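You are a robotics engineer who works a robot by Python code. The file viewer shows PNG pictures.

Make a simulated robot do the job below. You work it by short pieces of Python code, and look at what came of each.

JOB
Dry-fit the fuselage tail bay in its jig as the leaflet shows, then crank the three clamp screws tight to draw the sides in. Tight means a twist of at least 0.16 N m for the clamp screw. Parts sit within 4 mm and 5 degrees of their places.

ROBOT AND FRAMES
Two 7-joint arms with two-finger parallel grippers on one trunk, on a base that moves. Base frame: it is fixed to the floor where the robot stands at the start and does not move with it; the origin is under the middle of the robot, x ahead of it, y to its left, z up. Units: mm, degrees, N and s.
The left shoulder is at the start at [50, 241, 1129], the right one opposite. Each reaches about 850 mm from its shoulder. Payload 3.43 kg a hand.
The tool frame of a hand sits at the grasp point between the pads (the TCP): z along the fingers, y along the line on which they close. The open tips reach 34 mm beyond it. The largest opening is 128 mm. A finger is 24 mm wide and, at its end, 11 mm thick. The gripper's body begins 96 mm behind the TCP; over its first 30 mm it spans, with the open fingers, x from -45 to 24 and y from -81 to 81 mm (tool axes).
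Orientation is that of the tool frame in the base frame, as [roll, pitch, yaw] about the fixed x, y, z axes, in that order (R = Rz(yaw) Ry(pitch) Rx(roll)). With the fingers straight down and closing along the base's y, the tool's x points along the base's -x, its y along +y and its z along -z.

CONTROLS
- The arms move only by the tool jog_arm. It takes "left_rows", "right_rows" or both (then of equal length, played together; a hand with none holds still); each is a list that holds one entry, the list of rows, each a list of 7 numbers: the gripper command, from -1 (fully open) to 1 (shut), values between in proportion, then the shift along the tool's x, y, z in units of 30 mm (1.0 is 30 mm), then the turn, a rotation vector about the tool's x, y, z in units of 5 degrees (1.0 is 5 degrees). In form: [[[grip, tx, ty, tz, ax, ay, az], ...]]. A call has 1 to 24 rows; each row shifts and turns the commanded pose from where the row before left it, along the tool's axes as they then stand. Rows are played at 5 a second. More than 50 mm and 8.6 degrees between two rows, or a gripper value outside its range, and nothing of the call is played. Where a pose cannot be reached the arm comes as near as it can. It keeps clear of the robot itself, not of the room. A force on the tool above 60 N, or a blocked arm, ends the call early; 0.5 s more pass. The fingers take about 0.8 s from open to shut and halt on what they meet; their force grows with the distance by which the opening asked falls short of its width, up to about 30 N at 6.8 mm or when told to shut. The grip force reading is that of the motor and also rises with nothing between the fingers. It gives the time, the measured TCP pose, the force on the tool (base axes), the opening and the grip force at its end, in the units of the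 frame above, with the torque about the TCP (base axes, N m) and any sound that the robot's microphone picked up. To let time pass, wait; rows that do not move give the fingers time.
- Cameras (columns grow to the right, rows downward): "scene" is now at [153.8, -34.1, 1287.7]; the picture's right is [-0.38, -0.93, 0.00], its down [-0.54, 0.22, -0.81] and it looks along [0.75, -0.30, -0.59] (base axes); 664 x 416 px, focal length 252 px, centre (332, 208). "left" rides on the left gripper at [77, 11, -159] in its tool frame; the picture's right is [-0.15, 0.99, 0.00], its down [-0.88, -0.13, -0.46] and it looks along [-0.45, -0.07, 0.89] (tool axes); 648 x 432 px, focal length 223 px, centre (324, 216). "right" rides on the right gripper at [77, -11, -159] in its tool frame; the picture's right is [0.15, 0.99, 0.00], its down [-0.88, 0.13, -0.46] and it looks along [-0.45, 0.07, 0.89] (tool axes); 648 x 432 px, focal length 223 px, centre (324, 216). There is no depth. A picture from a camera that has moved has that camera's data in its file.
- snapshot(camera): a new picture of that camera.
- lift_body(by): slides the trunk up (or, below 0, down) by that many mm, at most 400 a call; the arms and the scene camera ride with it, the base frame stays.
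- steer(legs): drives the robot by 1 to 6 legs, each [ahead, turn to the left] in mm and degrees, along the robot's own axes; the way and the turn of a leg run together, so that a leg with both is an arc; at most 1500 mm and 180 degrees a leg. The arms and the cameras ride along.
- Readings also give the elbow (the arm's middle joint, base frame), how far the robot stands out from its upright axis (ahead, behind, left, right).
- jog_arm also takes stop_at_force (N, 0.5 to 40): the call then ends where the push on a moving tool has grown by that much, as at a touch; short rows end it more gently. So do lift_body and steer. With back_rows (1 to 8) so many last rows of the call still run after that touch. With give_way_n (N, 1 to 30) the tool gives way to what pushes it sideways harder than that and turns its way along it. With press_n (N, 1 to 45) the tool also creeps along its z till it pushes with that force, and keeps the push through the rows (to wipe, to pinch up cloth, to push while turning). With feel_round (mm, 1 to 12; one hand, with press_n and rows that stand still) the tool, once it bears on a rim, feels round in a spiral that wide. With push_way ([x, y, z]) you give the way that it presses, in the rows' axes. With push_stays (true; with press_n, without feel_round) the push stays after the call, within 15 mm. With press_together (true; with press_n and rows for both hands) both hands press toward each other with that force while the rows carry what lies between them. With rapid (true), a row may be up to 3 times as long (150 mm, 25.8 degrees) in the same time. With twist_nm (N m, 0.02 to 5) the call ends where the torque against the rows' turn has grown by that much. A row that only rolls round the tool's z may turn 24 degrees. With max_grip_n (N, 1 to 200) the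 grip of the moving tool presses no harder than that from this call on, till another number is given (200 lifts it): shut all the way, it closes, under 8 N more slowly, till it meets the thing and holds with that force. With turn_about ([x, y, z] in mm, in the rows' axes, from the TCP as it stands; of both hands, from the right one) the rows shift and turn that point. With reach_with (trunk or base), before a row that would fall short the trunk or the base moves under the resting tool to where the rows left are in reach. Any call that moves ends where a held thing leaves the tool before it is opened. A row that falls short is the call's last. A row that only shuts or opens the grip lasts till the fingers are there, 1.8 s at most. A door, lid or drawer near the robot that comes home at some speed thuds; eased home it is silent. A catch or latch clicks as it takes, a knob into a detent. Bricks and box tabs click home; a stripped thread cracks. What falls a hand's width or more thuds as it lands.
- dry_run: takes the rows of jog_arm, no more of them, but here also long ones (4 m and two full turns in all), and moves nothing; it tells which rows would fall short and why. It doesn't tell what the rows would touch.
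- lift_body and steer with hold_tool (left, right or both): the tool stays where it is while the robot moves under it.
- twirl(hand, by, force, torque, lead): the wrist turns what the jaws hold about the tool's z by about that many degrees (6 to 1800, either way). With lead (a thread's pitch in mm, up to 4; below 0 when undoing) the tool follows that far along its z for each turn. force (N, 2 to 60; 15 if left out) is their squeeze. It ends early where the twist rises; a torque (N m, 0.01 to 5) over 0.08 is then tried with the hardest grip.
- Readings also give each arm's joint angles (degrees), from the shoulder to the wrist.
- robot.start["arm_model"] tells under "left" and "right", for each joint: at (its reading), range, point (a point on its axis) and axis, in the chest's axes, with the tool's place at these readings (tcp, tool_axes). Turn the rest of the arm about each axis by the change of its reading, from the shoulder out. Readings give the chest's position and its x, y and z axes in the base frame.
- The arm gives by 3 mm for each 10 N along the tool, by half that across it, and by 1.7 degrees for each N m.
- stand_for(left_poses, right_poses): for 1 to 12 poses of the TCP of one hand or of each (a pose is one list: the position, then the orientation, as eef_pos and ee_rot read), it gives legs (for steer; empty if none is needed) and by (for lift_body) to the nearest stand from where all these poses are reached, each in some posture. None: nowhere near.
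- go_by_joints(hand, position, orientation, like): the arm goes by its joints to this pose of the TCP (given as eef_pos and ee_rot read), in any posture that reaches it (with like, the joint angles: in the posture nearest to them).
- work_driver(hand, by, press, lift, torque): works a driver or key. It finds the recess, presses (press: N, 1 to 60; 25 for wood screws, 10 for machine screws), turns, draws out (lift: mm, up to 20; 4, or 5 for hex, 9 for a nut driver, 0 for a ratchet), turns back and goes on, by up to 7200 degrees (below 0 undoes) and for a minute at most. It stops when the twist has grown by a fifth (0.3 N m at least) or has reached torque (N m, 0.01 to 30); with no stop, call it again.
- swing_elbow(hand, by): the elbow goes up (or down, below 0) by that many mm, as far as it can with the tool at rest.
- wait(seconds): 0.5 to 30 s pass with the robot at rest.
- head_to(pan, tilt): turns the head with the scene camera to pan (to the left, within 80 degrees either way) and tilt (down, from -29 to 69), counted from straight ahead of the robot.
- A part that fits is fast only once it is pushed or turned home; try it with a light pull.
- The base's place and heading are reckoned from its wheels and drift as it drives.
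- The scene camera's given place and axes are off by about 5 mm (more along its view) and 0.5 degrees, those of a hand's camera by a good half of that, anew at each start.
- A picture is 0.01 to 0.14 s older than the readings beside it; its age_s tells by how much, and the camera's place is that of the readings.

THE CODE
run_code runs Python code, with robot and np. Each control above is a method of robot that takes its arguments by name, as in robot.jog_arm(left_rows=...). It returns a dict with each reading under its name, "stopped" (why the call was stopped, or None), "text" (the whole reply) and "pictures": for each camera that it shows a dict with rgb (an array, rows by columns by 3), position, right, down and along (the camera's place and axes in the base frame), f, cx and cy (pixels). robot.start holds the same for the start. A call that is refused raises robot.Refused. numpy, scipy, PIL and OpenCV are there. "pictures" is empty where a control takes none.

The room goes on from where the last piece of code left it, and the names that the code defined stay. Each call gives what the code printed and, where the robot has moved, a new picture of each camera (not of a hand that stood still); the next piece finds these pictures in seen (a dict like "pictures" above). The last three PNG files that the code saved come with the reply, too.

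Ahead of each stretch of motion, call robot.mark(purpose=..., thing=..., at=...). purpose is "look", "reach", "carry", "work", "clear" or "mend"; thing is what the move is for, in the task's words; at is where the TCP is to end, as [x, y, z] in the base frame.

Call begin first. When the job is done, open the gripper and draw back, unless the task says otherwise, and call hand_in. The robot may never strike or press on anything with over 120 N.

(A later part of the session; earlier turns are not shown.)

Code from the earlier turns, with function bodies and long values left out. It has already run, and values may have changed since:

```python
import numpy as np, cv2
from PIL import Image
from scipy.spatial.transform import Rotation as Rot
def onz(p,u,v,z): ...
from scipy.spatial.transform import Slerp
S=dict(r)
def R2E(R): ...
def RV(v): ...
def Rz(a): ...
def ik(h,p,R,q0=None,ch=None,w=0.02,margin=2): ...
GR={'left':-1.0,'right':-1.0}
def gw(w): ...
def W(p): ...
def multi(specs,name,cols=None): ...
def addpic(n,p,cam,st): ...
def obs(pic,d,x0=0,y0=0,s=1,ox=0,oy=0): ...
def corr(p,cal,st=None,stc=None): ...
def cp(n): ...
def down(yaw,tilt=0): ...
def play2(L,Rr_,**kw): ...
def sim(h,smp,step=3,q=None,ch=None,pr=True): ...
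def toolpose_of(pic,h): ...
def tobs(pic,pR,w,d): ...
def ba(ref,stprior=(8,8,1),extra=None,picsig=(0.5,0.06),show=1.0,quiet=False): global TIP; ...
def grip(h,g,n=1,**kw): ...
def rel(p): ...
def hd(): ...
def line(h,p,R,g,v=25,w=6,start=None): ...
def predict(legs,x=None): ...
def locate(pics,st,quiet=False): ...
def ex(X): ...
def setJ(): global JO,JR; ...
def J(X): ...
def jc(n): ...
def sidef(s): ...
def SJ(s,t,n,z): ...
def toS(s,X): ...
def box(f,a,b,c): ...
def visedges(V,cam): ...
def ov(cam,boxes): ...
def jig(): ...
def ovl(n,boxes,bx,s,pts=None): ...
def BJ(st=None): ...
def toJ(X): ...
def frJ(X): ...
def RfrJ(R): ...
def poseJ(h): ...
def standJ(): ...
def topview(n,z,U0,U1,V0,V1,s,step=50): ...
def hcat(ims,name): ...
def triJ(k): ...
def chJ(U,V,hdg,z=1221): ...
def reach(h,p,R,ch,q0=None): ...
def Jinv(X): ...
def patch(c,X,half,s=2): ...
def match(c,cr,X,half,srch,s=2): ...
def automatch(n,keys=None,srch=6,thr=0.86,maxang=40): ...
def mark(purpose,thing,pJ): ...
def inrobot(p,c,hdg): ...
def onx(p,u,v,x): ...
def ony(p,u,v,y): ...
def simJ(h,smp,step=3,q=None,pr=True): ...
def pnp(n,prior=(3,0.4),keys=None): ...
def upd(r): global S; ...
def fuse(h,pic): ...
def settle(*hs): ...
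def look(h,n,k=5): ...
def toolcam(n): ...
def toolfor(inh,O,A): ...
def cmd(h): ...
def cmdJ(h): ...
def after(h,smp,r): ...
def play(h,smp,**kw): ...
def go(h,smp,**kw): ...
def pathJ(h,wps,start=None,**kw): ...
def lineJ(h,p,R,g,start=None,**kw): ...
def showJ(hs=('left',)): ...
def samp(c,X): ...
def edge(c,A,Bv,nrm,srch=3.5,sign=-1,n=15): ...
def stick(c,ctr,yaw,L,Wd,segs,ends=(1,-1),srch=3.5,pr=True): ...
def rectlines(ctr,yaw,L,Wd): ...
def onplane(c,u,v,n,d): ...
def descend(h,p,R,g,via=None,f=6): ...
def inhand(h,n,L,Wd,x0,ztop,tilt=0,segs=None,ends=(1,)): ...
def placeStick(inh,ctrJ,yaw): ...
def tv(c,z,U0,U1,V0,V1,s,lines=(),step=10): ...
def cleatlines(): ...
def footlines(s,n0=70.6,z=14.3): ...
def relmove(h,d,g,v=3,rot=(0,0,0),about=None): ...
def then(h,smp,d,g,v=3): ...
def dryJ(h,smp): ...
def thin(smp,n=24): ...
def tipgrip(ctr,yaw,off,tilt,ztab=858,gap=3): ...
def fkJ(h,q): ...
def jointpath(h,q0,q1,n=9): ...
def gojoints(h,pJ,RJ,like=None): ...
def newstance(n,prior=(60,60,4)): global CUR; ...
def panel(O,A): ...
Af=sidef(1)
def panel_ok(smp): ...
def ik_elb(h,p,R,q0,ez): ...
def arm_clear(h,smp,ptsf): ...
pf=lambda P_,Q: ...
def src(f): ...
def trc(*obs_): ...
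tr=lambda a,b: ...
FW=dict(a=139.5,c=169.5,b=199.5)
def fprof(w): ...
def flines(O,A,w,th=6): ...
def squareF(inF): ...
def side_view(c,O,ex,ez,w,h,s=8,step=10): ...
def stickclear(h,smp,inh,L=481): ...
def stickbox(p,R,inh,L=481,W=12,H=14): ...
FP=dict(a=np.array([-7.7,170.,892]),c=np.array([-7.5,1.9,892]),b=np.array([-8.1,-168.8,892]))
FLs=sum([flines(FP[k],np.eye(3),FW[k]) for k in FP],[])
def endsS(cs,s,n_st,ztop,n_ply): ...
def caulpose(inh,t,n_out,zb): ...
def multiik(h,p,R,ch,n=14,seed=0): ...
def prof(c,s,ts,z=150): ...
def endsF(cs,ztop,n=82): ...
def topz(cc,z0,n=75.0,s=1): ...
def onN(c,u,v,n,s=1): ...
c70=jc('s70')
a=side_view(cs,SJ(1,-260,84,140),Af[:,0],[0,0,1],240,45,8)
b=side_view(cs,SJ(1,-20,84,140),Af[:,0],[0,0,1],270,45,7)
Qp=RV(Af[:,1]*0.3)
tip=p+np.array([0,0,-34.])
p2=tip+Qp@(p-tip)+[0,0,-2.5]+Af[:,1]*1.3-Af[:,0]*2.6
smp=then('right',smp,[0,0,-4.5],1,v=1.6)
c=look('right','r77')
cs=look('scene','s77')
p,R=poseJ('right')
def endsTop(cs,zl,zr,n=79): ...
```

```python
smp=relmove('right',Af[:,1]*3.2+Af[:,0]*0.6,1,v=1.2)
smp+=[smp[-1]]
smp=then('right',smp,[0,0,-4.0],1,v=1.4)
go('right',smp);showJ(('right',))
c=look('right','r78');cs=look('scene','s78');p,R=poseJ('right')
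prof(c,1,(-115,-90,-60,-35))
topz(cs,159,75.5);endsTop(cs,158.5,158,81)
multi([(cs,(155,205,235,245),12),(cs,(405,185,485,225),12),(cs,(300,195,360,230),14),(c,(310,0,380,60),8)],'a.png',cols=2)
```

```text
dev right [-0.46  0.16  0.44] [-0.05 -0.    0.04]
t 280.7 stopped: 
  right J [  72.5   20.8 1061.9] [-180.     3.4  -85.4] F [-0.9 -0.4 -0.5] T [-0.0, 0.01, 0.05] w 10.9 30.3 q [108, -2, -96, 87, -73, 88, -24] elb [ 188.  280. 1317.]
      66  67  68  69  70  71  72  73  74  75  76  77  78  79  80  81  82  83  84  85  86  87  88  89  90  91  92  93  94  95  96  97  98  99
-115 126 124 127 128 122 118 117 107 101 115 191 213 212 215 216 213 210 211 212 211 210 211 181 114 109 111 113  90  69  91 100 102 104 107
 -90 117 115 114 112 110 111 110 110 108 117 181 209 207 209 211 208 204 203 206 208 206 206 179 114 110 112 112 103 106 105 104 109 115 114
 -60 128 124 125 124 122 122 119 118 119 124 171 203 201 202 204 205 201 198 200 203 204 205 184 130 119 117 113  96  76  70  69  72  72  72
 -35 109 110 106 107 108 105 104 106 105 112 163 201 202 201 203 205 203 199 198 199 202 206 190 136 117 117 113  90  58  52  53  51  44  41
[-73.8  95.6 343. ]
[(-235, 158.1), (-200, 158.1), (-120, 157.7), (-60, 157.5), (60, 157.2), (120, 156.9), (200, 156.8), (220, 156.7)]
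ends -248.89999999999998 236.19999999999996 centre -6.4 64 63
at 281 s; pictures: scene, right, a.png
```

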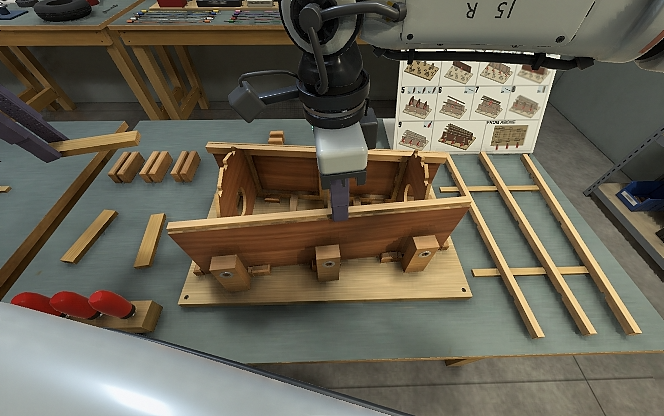

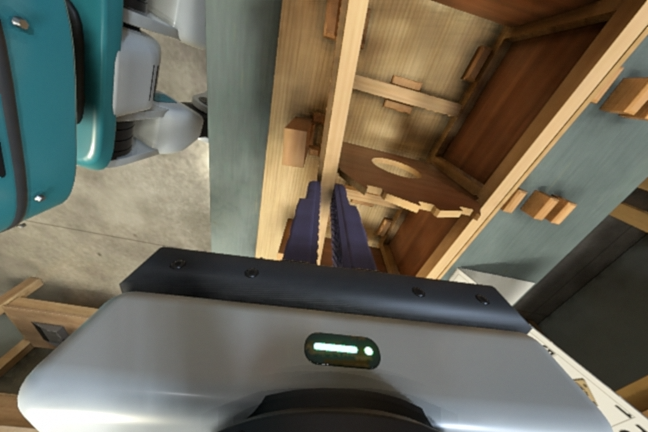

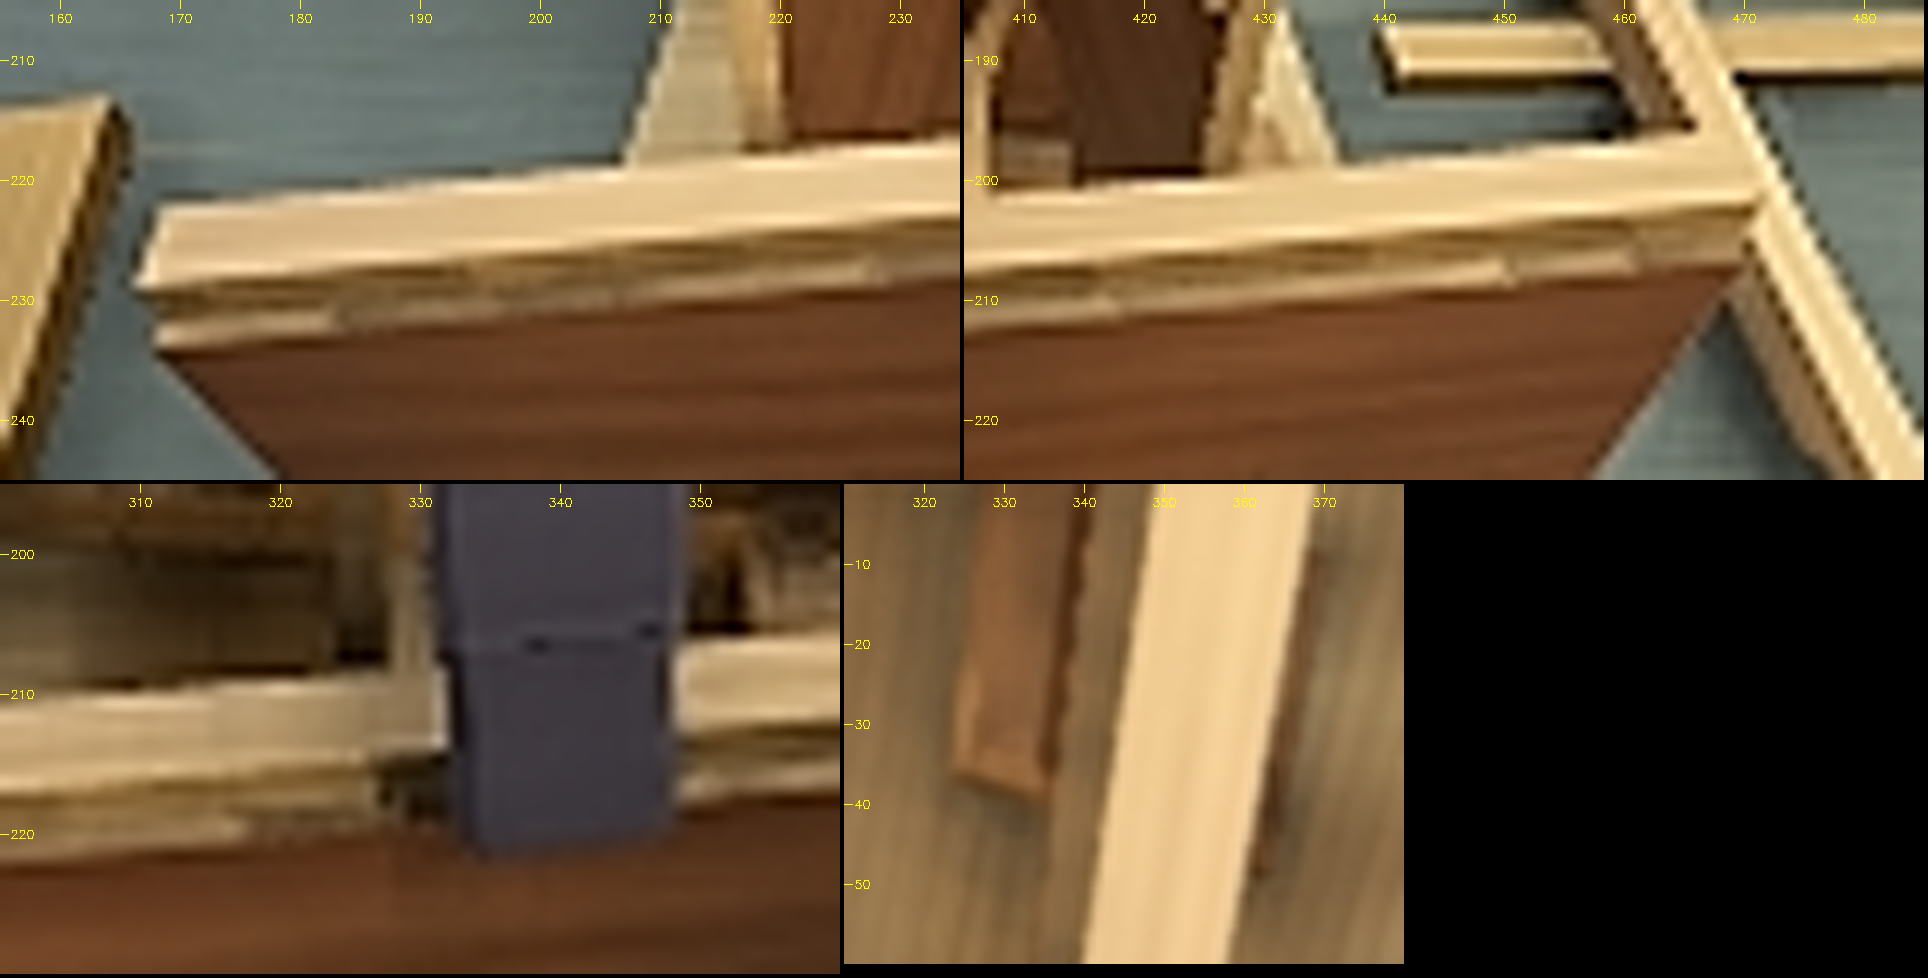

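```python
p,R=cmdJ('right')
mark('clear','longeron',p+[0,0,70])
grip('right',gw(19));showJ(('right',))
c=look('right','r79');cs=look('scene','s79')
prof(c,1,(-115,-90,-60,-35))
topz(cs,151,74.5);endsTop(cs,150,150,80)
multi([(cs,(155,205,235,245),12),(cs,(405,185,485,225),12),(cs,(300,195,360,230),14),(c,(310,0,380,60),8)],'a.png',cols=2)
```

```text
t 281.5 stopped: 
  right J [  71.4   21.3 1062.1] [180.    3.4 -85.3] F [-0.3 -0.3  0.5] T [-0.0, 0.06, -0.04] w 19.1 0.0 q [108, -2, -96, 87, -73, 88, -24] elb [ 188.  280. 1317.]
      66  67  68  69  70  71  72  73  74  75  76  77  78  79  80  81  82  83  84  85  86  87  88  89  90  91  92  93  94  95  96  97  98  99
-115 128 126 129 129 123 121 120 111 104 166 215 214 217 218 216 213 213 214 213 212 211 181 183 190 189 175 136  96  68  91 102 104 106 109
 -90 119 116 117 113 112 112 111 111 111 160 210 211 212 214 212 207 207 210 211 209 207 179 180 187 185 170 130 111 105 103 104 110 115 114
 -60 129 126 127 125 124 123 120 120 121 155 201 205 204 207 207 203 200 202 205 206 206 185 185 193 186 167 122  91  73  66  67  73  72  72
 -35 110 111 107 108 108 105 105 106 107 144 195 202 199 202 205 203 199 199 200 203 205 188 184 194 190 174 121  79  56  51  53  53  47  44
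[-73.8  95.6 343. ]
[(-235, 151.0), (-200, 151.0), (-120, 150.8), (-60, 150.4), (60, 150.2), (120, 150.0), (200, 149.5), (220, 149.5)]
ends -249.49999999999997 232.19999999999996 centre -8.6 50 46
at 282 s; pictures: scene, right, a.png
```

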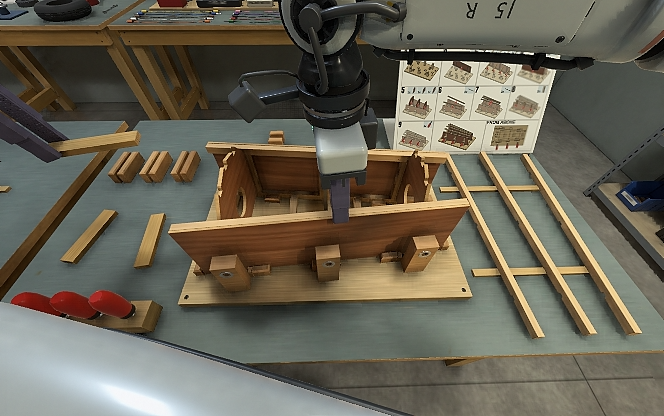

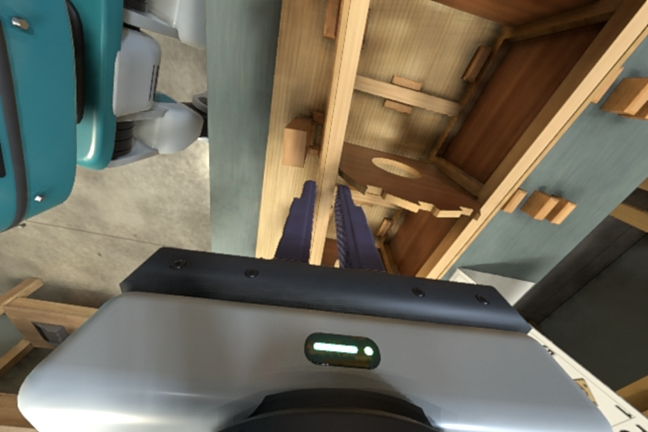

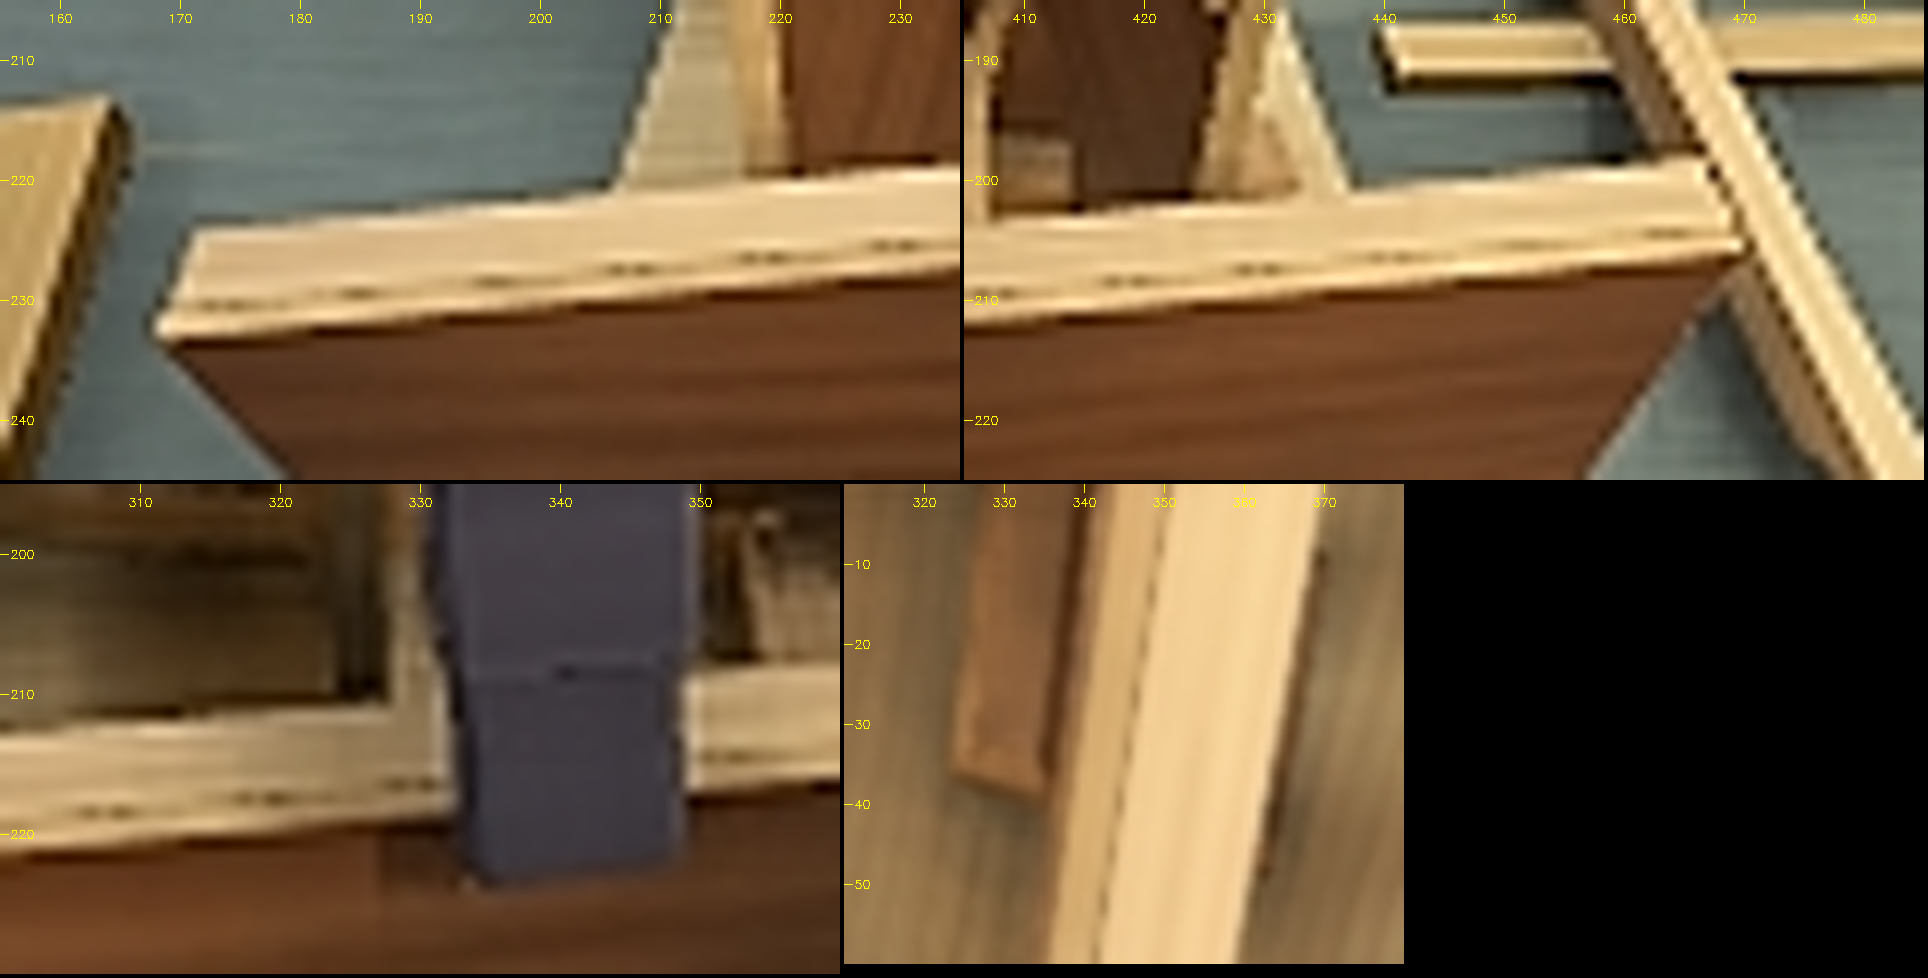

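```python
TL=30
SG=dict(S1=([-6.5,356.3,882],1.55),S2=([-8,455.3,882],-0.15),S3=([-3,555.5,880],-5.5))
def notch(k,j):  # j=-1 back,0 centre,1 front: point at notch bottom centre
    return FP[k]+np.array([j*FW[k]/4*1.003,0,164 if j==0 else 154])
def strtarget(j,dz=0):
    a,b,c_=notch('a',j),notch('b',j),notch('c',j);ctr=(a+b+c_)/3+[0,0,10+dz];d=b-a
    return ctr,np.degrees(np.arctan2(d[1],d[0]))%360
q=S['right_joint angles']
for (k,(ct,yw)),j in zip(SG.items(),(-1,0,1)):
    pg,Rg=tipgrip(ct,yw+180,27,TL,gap=3.5)
    ih=(Rg.T@(np.array(ct)-pg),Rg.T@Rz(yw+180))
    pp,Rp=placeStick(ih,*strtarget(j))
    for p_,R_ in((pg+[0,0,240],Rg),(pg,Rg),(pg+[0,0,240],Rg),(pp+[0,0,50],Rp),(pp,Rp)):
        q,e,pts=ik('right',frJ(p_),RfrJ(R_),q);print(k,np.round(p_),np.round(R2E(R_)),np.round(q).astype(int),round(e,1),'elb',np.round(toJ(pts[3])),'wr',np.round(toJ(pts[5])))
```

```text
S1 [  37.  357. 1137.] [ 180.  -30. -178.] [111  61 -93 114 -92  76  37] 0.0 elb [ 400.  526. 1283.] wr [ 155.  361. 1341.]
S1 [ 37. 357. 897.] [ 180.  -30. -178.] [  83   60 -105  113 -126   50   50] 0.0 elb [ 387.  527. 1197.] wr [ 155.  361. 1101.]
S1 [  37.  357. 1137.] [ 180.  -30. -178.] [107  61 -88 114 -93  78  37] 0.0 elb [ 397.  527. 1273.] wr [ 155.  361. 1341.]
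S1 [ -48.   45. 1121.] [-180.  -30.  -93.] [ 93   8 -75  65 -73  84 -44] 0.0 elb [ 187.  339. 1245.] wr [ -43.  163. 1325.]
S1 [ -48.   45. 1071.] [-180.  -30.  -93.] [ 88   9 -77  68 -75  80 -45] 0.0 elb [ 189.  346. 1218.] wr [ -43.  163. 1275.]
S2 [  36.  455. 1137.] [180. -30. 180.] [ 93  68 -71 103 -95  82  20] 0.0 elb [ 423.  537. 1235.] wr [ 154.  455. 1341.]
S2 [ 36. 455. 897.] [180. -30. 180.] [  67   68  -84  103 -115   49   26] 0.0 elb [ 435.  535. 1173.] wr [ 154.  455. 1101.]
S2 [  36.  455. 1137.] [180. -30. 180.] [ 92  67 -71 103 -95  82  20] 0.0 elb [ 423.  537. 1234.] wr [ 154.  455. 1341.]
S2 [  -8.   45. 1131.] [-180.  -30.  -90.] [ 89  12 -67  77 -77  89 -38] 0.0 elb [ 194.  357. 1225.] wr [  -8.  163. 1335.]
S2 [  -8.   45. 1081.] [-180.  -30.  -90.] [ 84  13 -70  80 -80  85 -40] 0.0 elb [ 198.  364. 1198.] wr [  -8.  163. 1285.]
S3 [  41.  551. 1137.] [-180.  -30.  174.] [ 86  70 -63  90 -96  84   9] 0.0 elb [ 435.  539. 1224.] wr [ 158.  540. 1341.]
S3 [ 41. 551. 897.] [-180.  -30.  174.] [  61   71  -75   90 -105   48   11] 0.0 elb [ 451.  536. 1169.] wr [ 158.  540. 1101.]
S3 [  41.  551. 1137.] [-180.  -30.  174.] [ 87  70 -64  90 -96  83   9] 0.0 elb [ 435.  539. 1224.] wr [ 158.  540. 1341.]
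S3 [  33.   45. 1123.] [180. -30. -88.] [ 86  15 -65  88 -78  89 -34] 0.0 elb [ 203.  376. 1208.] wr [  28.  163. 1327.]
S3 [  33.   45. 1073.] [180. -30. -88.] [ 81  17 -68  90 -81  85 -36] 0.0 elb [ 210.  382. 1181.] wr [  28.  163. 1277.]
at 282 s; pictures: none, as the robot has not moved
```

```python
def toStringer(k,name,first):
    ct,yw=SG[k];pg,Rg=tipgrip(ct,yw+180,27,TL,gap=3.5)
    p,R=cmdJ('right')
    mark('reach','stringer',pg)
    smp=lineJ('right',first,R,GR['right'],v=13);st=(toJ(smp[-1][0]),BJ()[0]@smp[-1][1])
    mid=np.array([pg[0]+10,300,1125.])
    sl=Slerp([0,1],Rot.from_matrix([R,Rg]))
    smp+=pathJ('right',[(np.array([first[0],first[1]+25,max(1120,first[2]+20)]),sl([0.08]).as_matrix()[0],gw(26)),(mid,sl([0.7]).as_matrix()[0],gw(26)),(pg+[0,0,110],Rg,gw(26)),(pg+[0,0,42],Rg,gw(26))],v=42,w=7.5,start=st,blend=1)
    print(len(smp));o=simJ('right',smp,step=3)
    if go('right',smp):
        showJ(('right',));c=look('right','r'+name);cs=look('scene','s'+name)
        return stick(c,ct,yw,481,12,[(-220,-150),(-100,-40),(-30,10)],ends=(-1,),srch=4)
p,R=cmdJ('right')
m=toStringer('S1','80',p+[0,0,24])
```

```text
18
0 [109  -1 -95  87 -72  89 -23] 0.0 tcp [  73.   21. 1074.] elb [ 189.  284. 1323.]
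3 [113   8 -92  93 -70  90 -16] 0.0 tcp [  71.   61. 1117.] elb [ 210.  331. 1344.]
6 [114  27 -94 104 -74  84  -2] 0.0 tcp [  62.  153. 1122.] elb [ 260.  421. 1338.]
9 [114  44 -96 110 -79  80   8] 0.0 tcp [  53.  245. 1124.] elb [ 325.  484. 1319.]
12 [ 111   57 -100  115  -89   72   22] 0.0 tcp [  44.  317. 1089.] elb [ 377.  518. 1286.]
15 [ 100   63 -106  118 -111   59   45] 0.0 tcp [ 38. 355. 996.] elb [ 398.  531. 1244.]
17 [  93   61 -109  116 -119   53   49] 0.0 tcp [ 37. 357. 939.] elb [ 391.  530. 1224.]
 dev right [ 0.31 -1.63  2.15] [0.15 0.23 0.1 ]
t 285.6 stopped: 
  right J [ 37.8 355.9 940.8] [ 179.8  -30.2 -178.3] F [1.2 0.8 0.3] T [0.08, -0.0, 0.02] w 25.9 0.0 q [93, 61, -110, 116, -119, 52, 49] elb [ 390.  532. 1228.]
stick [ -4.  355.6 882. ] 1.45 widths [12.6 12.5 12.5] grad [44.8 56.7 51.2] ends [-0.3  2.2]
at 286 s; pictures: scene, right
```

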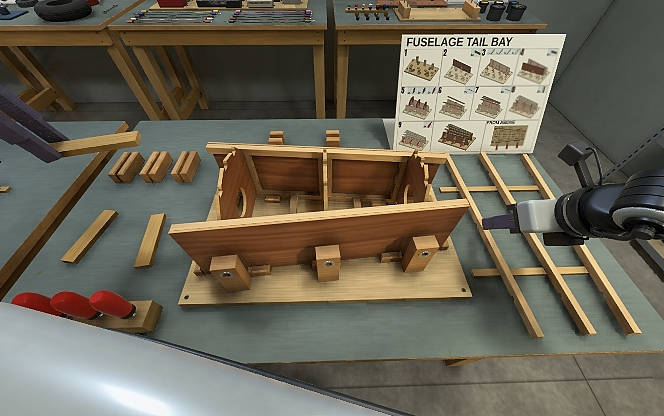

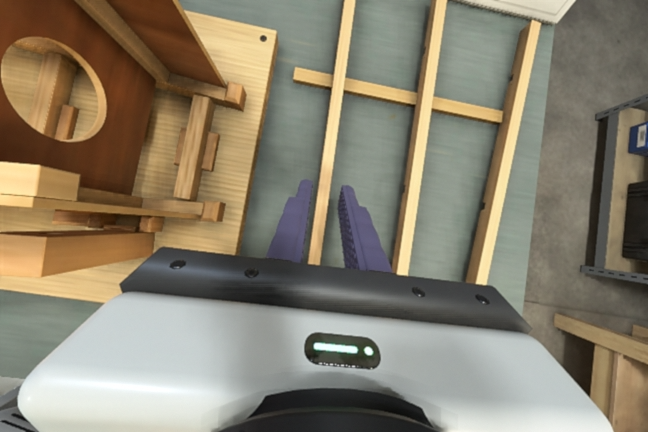

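```python
def pickStringer(ct,yw,name):
    pg,Rg=tipgrip(ct,yw+180,27,TL,gap=3.5)
    smp=lineJ('right',pg,Rg,gw(26),v=11)
    smp+=[smp[-1]]+[(smp[-1][0],smp[-1][1],1)]*3
    go('right',smp);showJ(('right',))
    c=look('right','r'+name);p,R=poseJ('right')
    stick(c,ct,yw,481,12,[(-160,-130),(-100,-40),(-30,5)],ends=())
    o=R.T@(np.array(ct)-p);o[1]=0
    return squareF((o,R.T@Rz(yw+180)))
inS=pickStringer([-5.3,354.7,882],1.45,'81');print(inS)
```

```text
dev right [0.2  1.14 1.8 ] [ 0.22  0.2  -0.21]
t 288.0 stopped: 
  right J [ 38.9 357.  898.5] [ 179.7  -30.2 -178.6] F [-0.   0.6  0.4] T [-0.0, 0.02, 0.0] w 11.6 30.0 q [91, 60, -114, 114, -125, 48, 53] elb [ 381.  528. 1213.]
stick [ -5.4 357.1 882. ] 1.41 widths [12.6 12.6 12.5] grad [59.8 62.7 62.1] ends []
(array([29.9,  0. , 36.5]), array([[ 0.9,  0. ,  0.5],
       [ 0. , -1. ,  0. ],
       [ 0.5,  0. , -0.9]]))
at 288 s; pictures: scene, right
```

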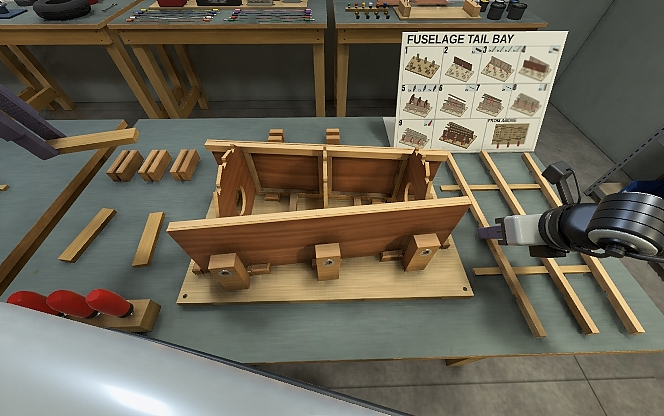

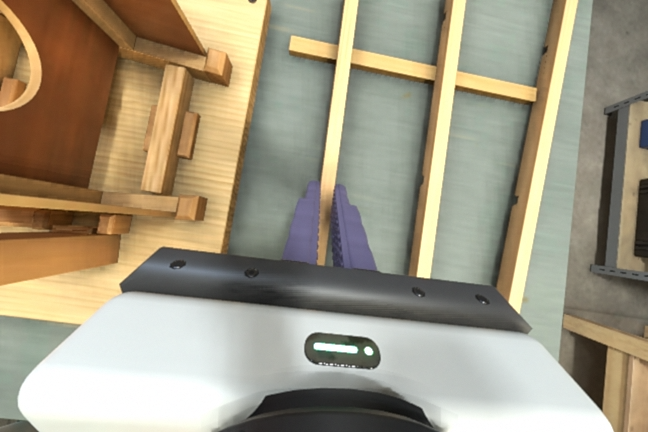

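```python
def carryStringer(inS,j,name,off=(0.8,-0.5,0)):
    pc,Rc=cmdJ('right')
    ct,yw=strtarget(j,22);ct=ct+off
    ph,Rh=placeStick(inS,ct,yw)
    mark('carry','stringer',ph-[0,0,22])
    smp=lineJ('right',pc+[0,0,14],Rc,1,v=8);st=(toJ(smp[-1][0]),BJ()[0]@smp[-1][1])
    sl=Slerp([0,1],Rot.from_matrix([Rc,Rh]))
    smp+=pathJ('right',[(np.array([pc[0],pc[1]-(pc[1]-357)*0.4,1095]),Rc,1),(np.array([pc[0],330,1140]),sl([0.12]).as_matrix()[0],1),(np.array([ph[0],ph[1]+10,1144]),Rh,1),(ph,Rh,1)],v=42,w=7,start=st,blend=0.8)
    print(len(smp));o=simJ('right',smp,step=4)
    cl_=[round(min(2000,stickclear('right',[s_],inS))) for s_ in smp];print(cl_)
    assert min(cl_[:-3])>1085
    go('right',smp);showJ(('right',))
    viewStringer(inS,name)
def viewStringer(inS,name):
    global c,cs,p,R
    c=look('right','r'+name);cs=look('scene','s'+name);p,R=poseJ('right')
    SB=stickbox(p,R,inS,H=15)
    print([np.round(p+R@(inS[0]+inS[1][:,0]*s_),1).tolist() for s_ in(170,0,-170)])
    multi([(c,(300,0,400,50),9,dict(lines=FLs+ov(c,SB))),(c,(280,150,380,200),9,dict(lines=FLs+ov(c,SB))),(c,(300,0,400,50),9),(c,(280,150,380,200),9)],'a.png',cols=2)
    multi([(cs,(160,110,480,215),6,dict(lines=ov(cs,SB))),(cs,(160,110,480,215),6)],'b.png',cols=1)
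carryStringer(inS,-1,'82')
print([np.round(notch(k,-1),1).tolist() for k in 'bca'])
```

```text
21
0 [  92   60 -113  115 -124   49   52] 0.0 tcp [ 39. 356. 904.] elb [ 383.  526. 1215.]
4 [ 105   63 -107  118 -106   61   44] 0.0 tcp [  39.  356. 1018.] elb [ 402.  530. 1253.]
8 [115  58 -97 112 -84  71  24] 0.0 tcp [  33.  313. 1140.] elb [ 388.  518. 1293.]
12 [109  43 -92 101 -73  68  -1] 0.0 tcp [   2.  212. 1142.] elb [ 316.  483. 1296.]
16 [104  24 -86  81 -64  74 -29] 0.0 tcp [ -30.  111. 1143.] elb [ 235.  410. 1287.]
20 [ 97  10 -86  66 -64  76 -47] 0.0 tcp [ -47.   45. 1094.] elb [ 194.  346. 1258.]
[2000, 2000, 2000, 2000, 2000, 2000, 2000, 2000, 2000, 1110, 1110, 1111, 1111, 1111, 1112, 1112, 1113, 1113, 1108, 1082, 1064]
 dev right [ 0.12  0.03 -1.78] [-0.02  0.25 -0.14]
t 292.7 stopped: 
  right J [ -47.3   44.7 1092.7] [179.7 -30.2 -92.6] F [0.2 1.1 0.2] T [0.01, -0.03, -0.01] w 11.6 30.2 q [97, 10, -86, 67, -64, 76, -47] elb [ 192.  348. 1257.]
[[-57.7, -169.2, 1076.3], [-49.5, 0.6, 1076.2], [-41.4, 170.4, 1076.2]]
[[-58.1, -168.8, 1046.0], [-50.0, 1.9, 1046.0], [-42.7, 170.0, 1046.0]]
at 293 s; pictures: scene, right, a.png, b.png
```

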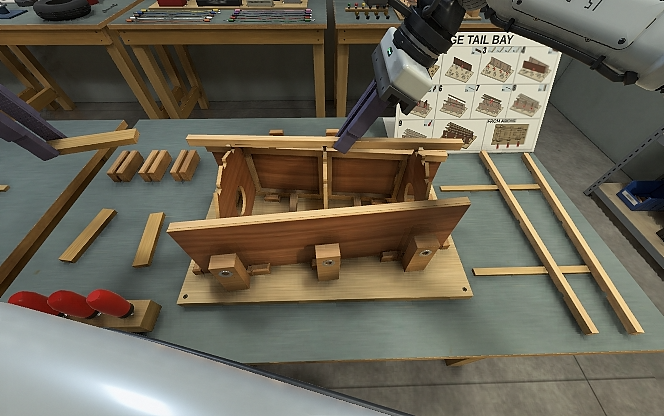

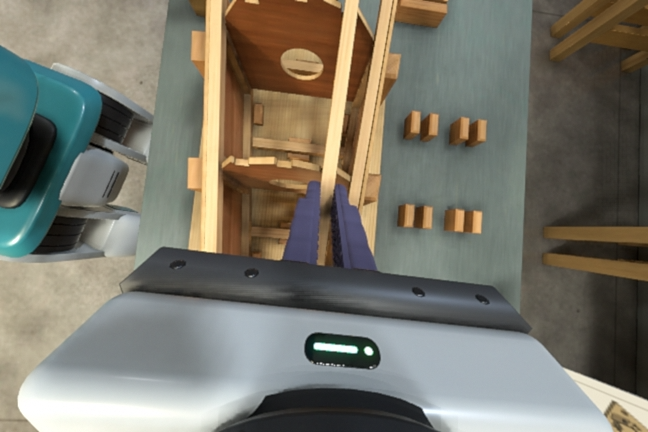

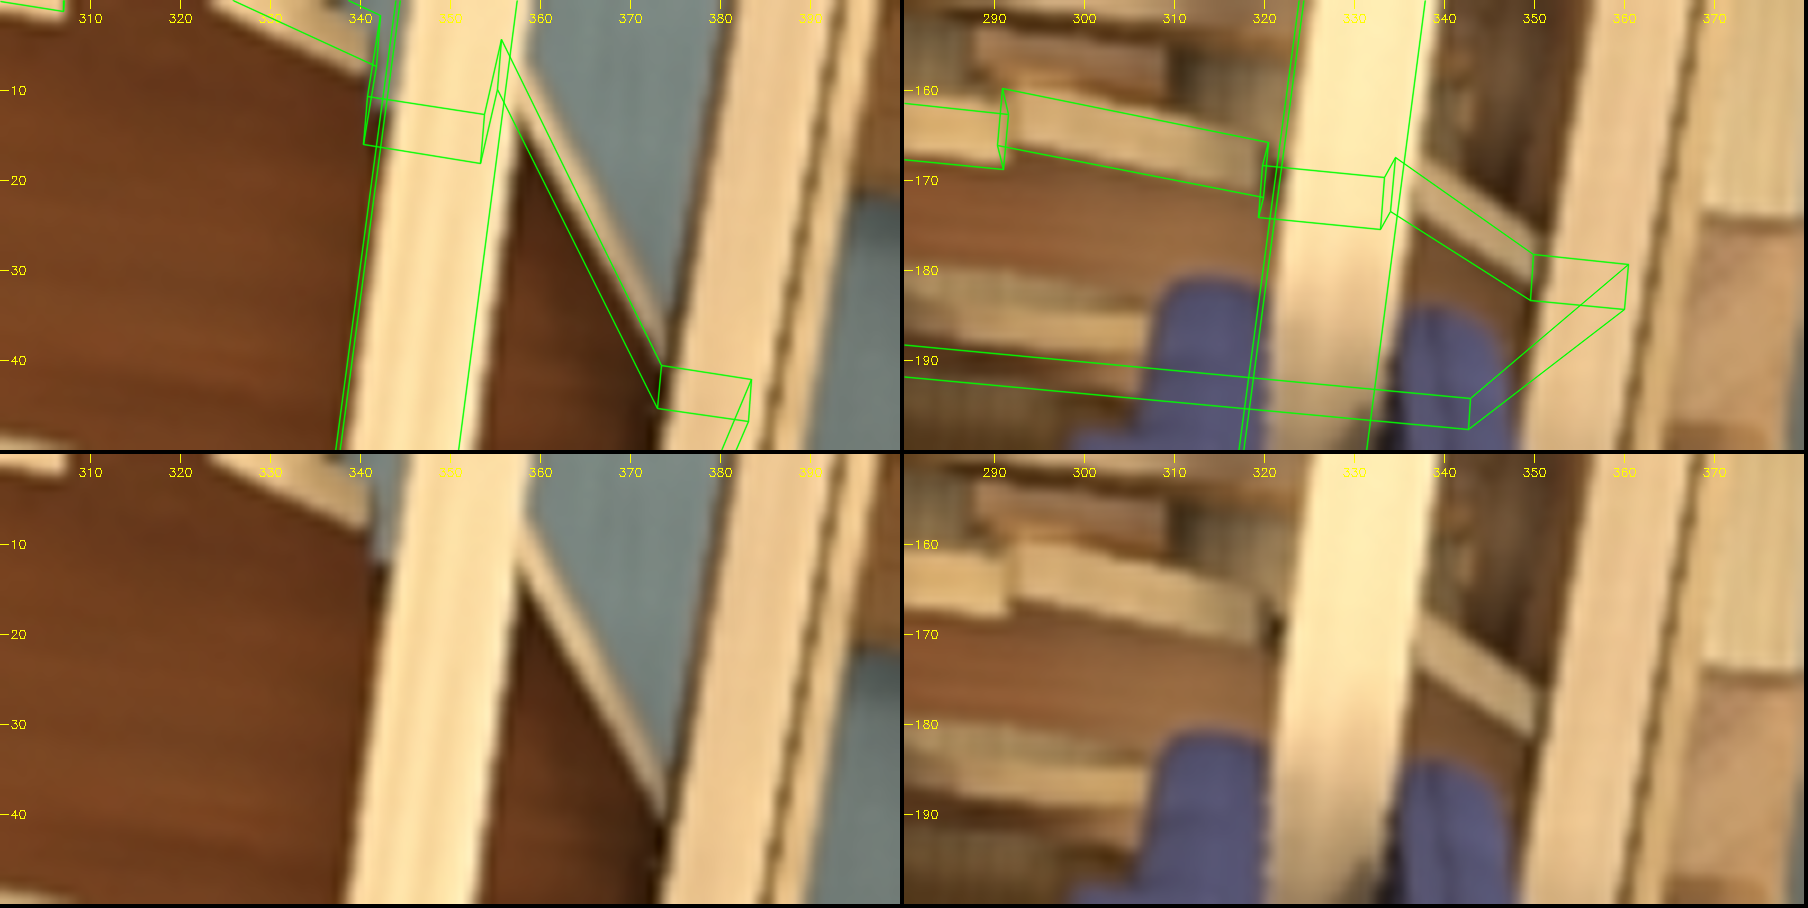

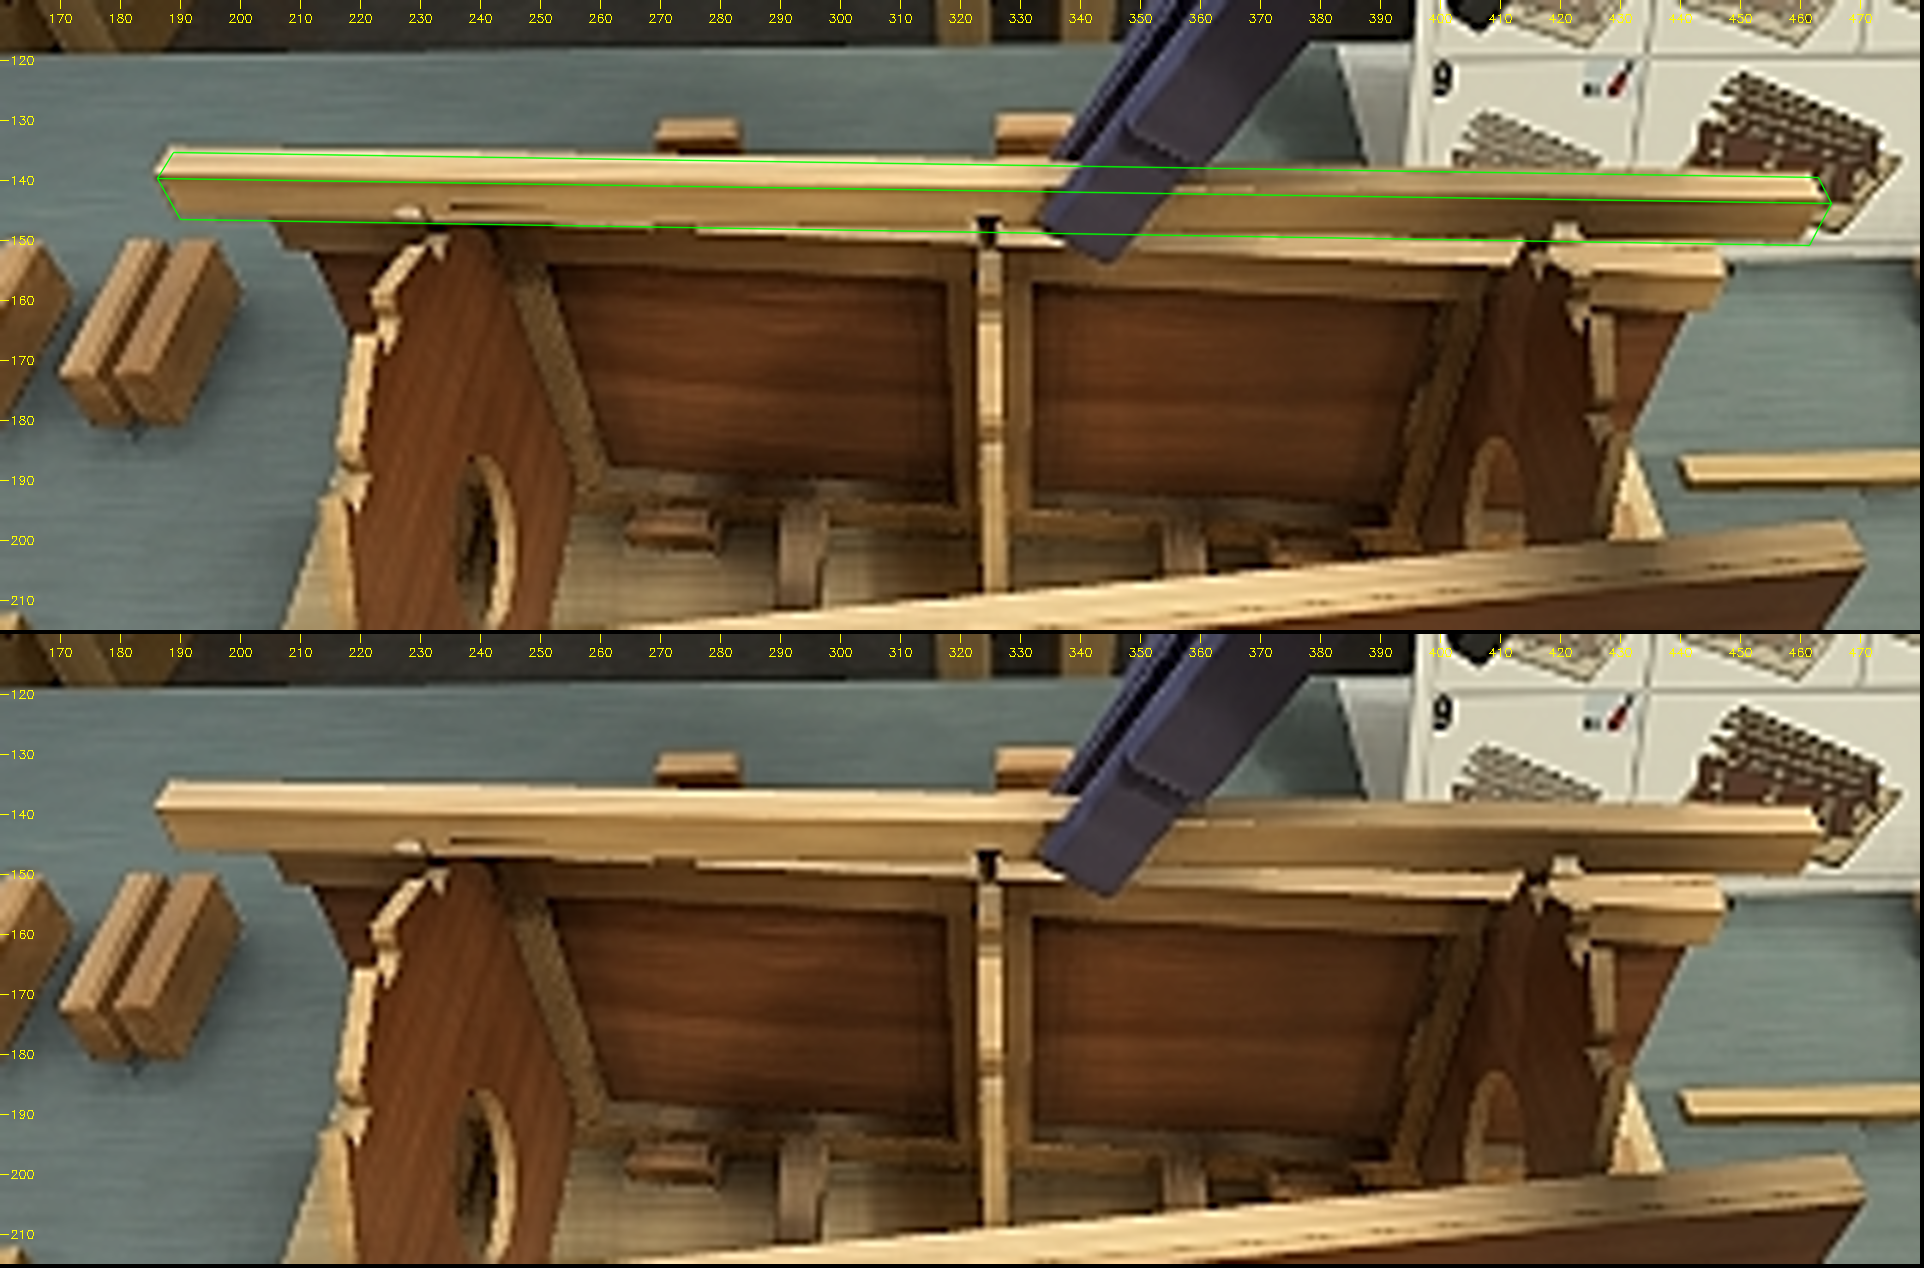

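```python
def lateral(c,inS,j,ks='bc'):
    """stick centre minus notch centre along U, from the hand camera, at each former"""
    p,R=poseJ('right');out=[]
    for k in ks:
        N=notch(k,j);X0=p+R@inS[0];ex=R@inS[1][:,0];X=X0+ex*(N[1]-X0[1])/ex[1]
        # stick edges on its top, just beside the former
        s0,s1=(4,16) if k=='c' else (-22,-10)
        a=edge(c,X+ex*s0+[6,0,0],X+ex*s1+[6,0,0],[1,0,0],3);b=edge(c,X+ex*s0-[6,0,0],X+ex*s1-[6,0,0],[-1,0,0],3)
        us=X[0]+(a[0]-b[0])/2
        out.append((k,round(us,1),round(12+a[0]+b[0],1),round(N[0],1)))
    print(out)
lateral(c,inS,-1)
smp=relmove('right',[0.6,-0.4,-9],1,v=3,rot=(0,0,0.12))
go('right',smp);showJ(('right',));viewStringer(inS,'83');lateral(c,inS,-1)
```

```text
[('b', np.float64(-58.9), 12.4, np.float64(-58.1)), ('c', np.float64(-50.7), 12.6, np.float64(-50.0))]
 dev right [0.67 0.26 0.81] [ 0.15  0.01 -0.19]
t 293.8 stopped: 
  right J [ -46.1   44.6 1085.7] [179.9 -30.1 -92.7] F [ 0.7 -0.   0.4] T [0.03, 0.01, -0.03] w 11.6 29.6 q [96, 10, -87, 68, -64, 75, -47] elb [ 194.  349. 1256.]
[[-56.4, -169.4, 1068.7], [-48.3, 0.5, 1069.1], [-40.2, 170.3, 1069.5]]
[('b', np.float64(-57.3), 12.8, np.float64(-58.1)), ('c', np.float64(-49.4), 12.7, np.float64(-50.0))]
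at 294 s; pictures: scene, right, a.png, b.png
```

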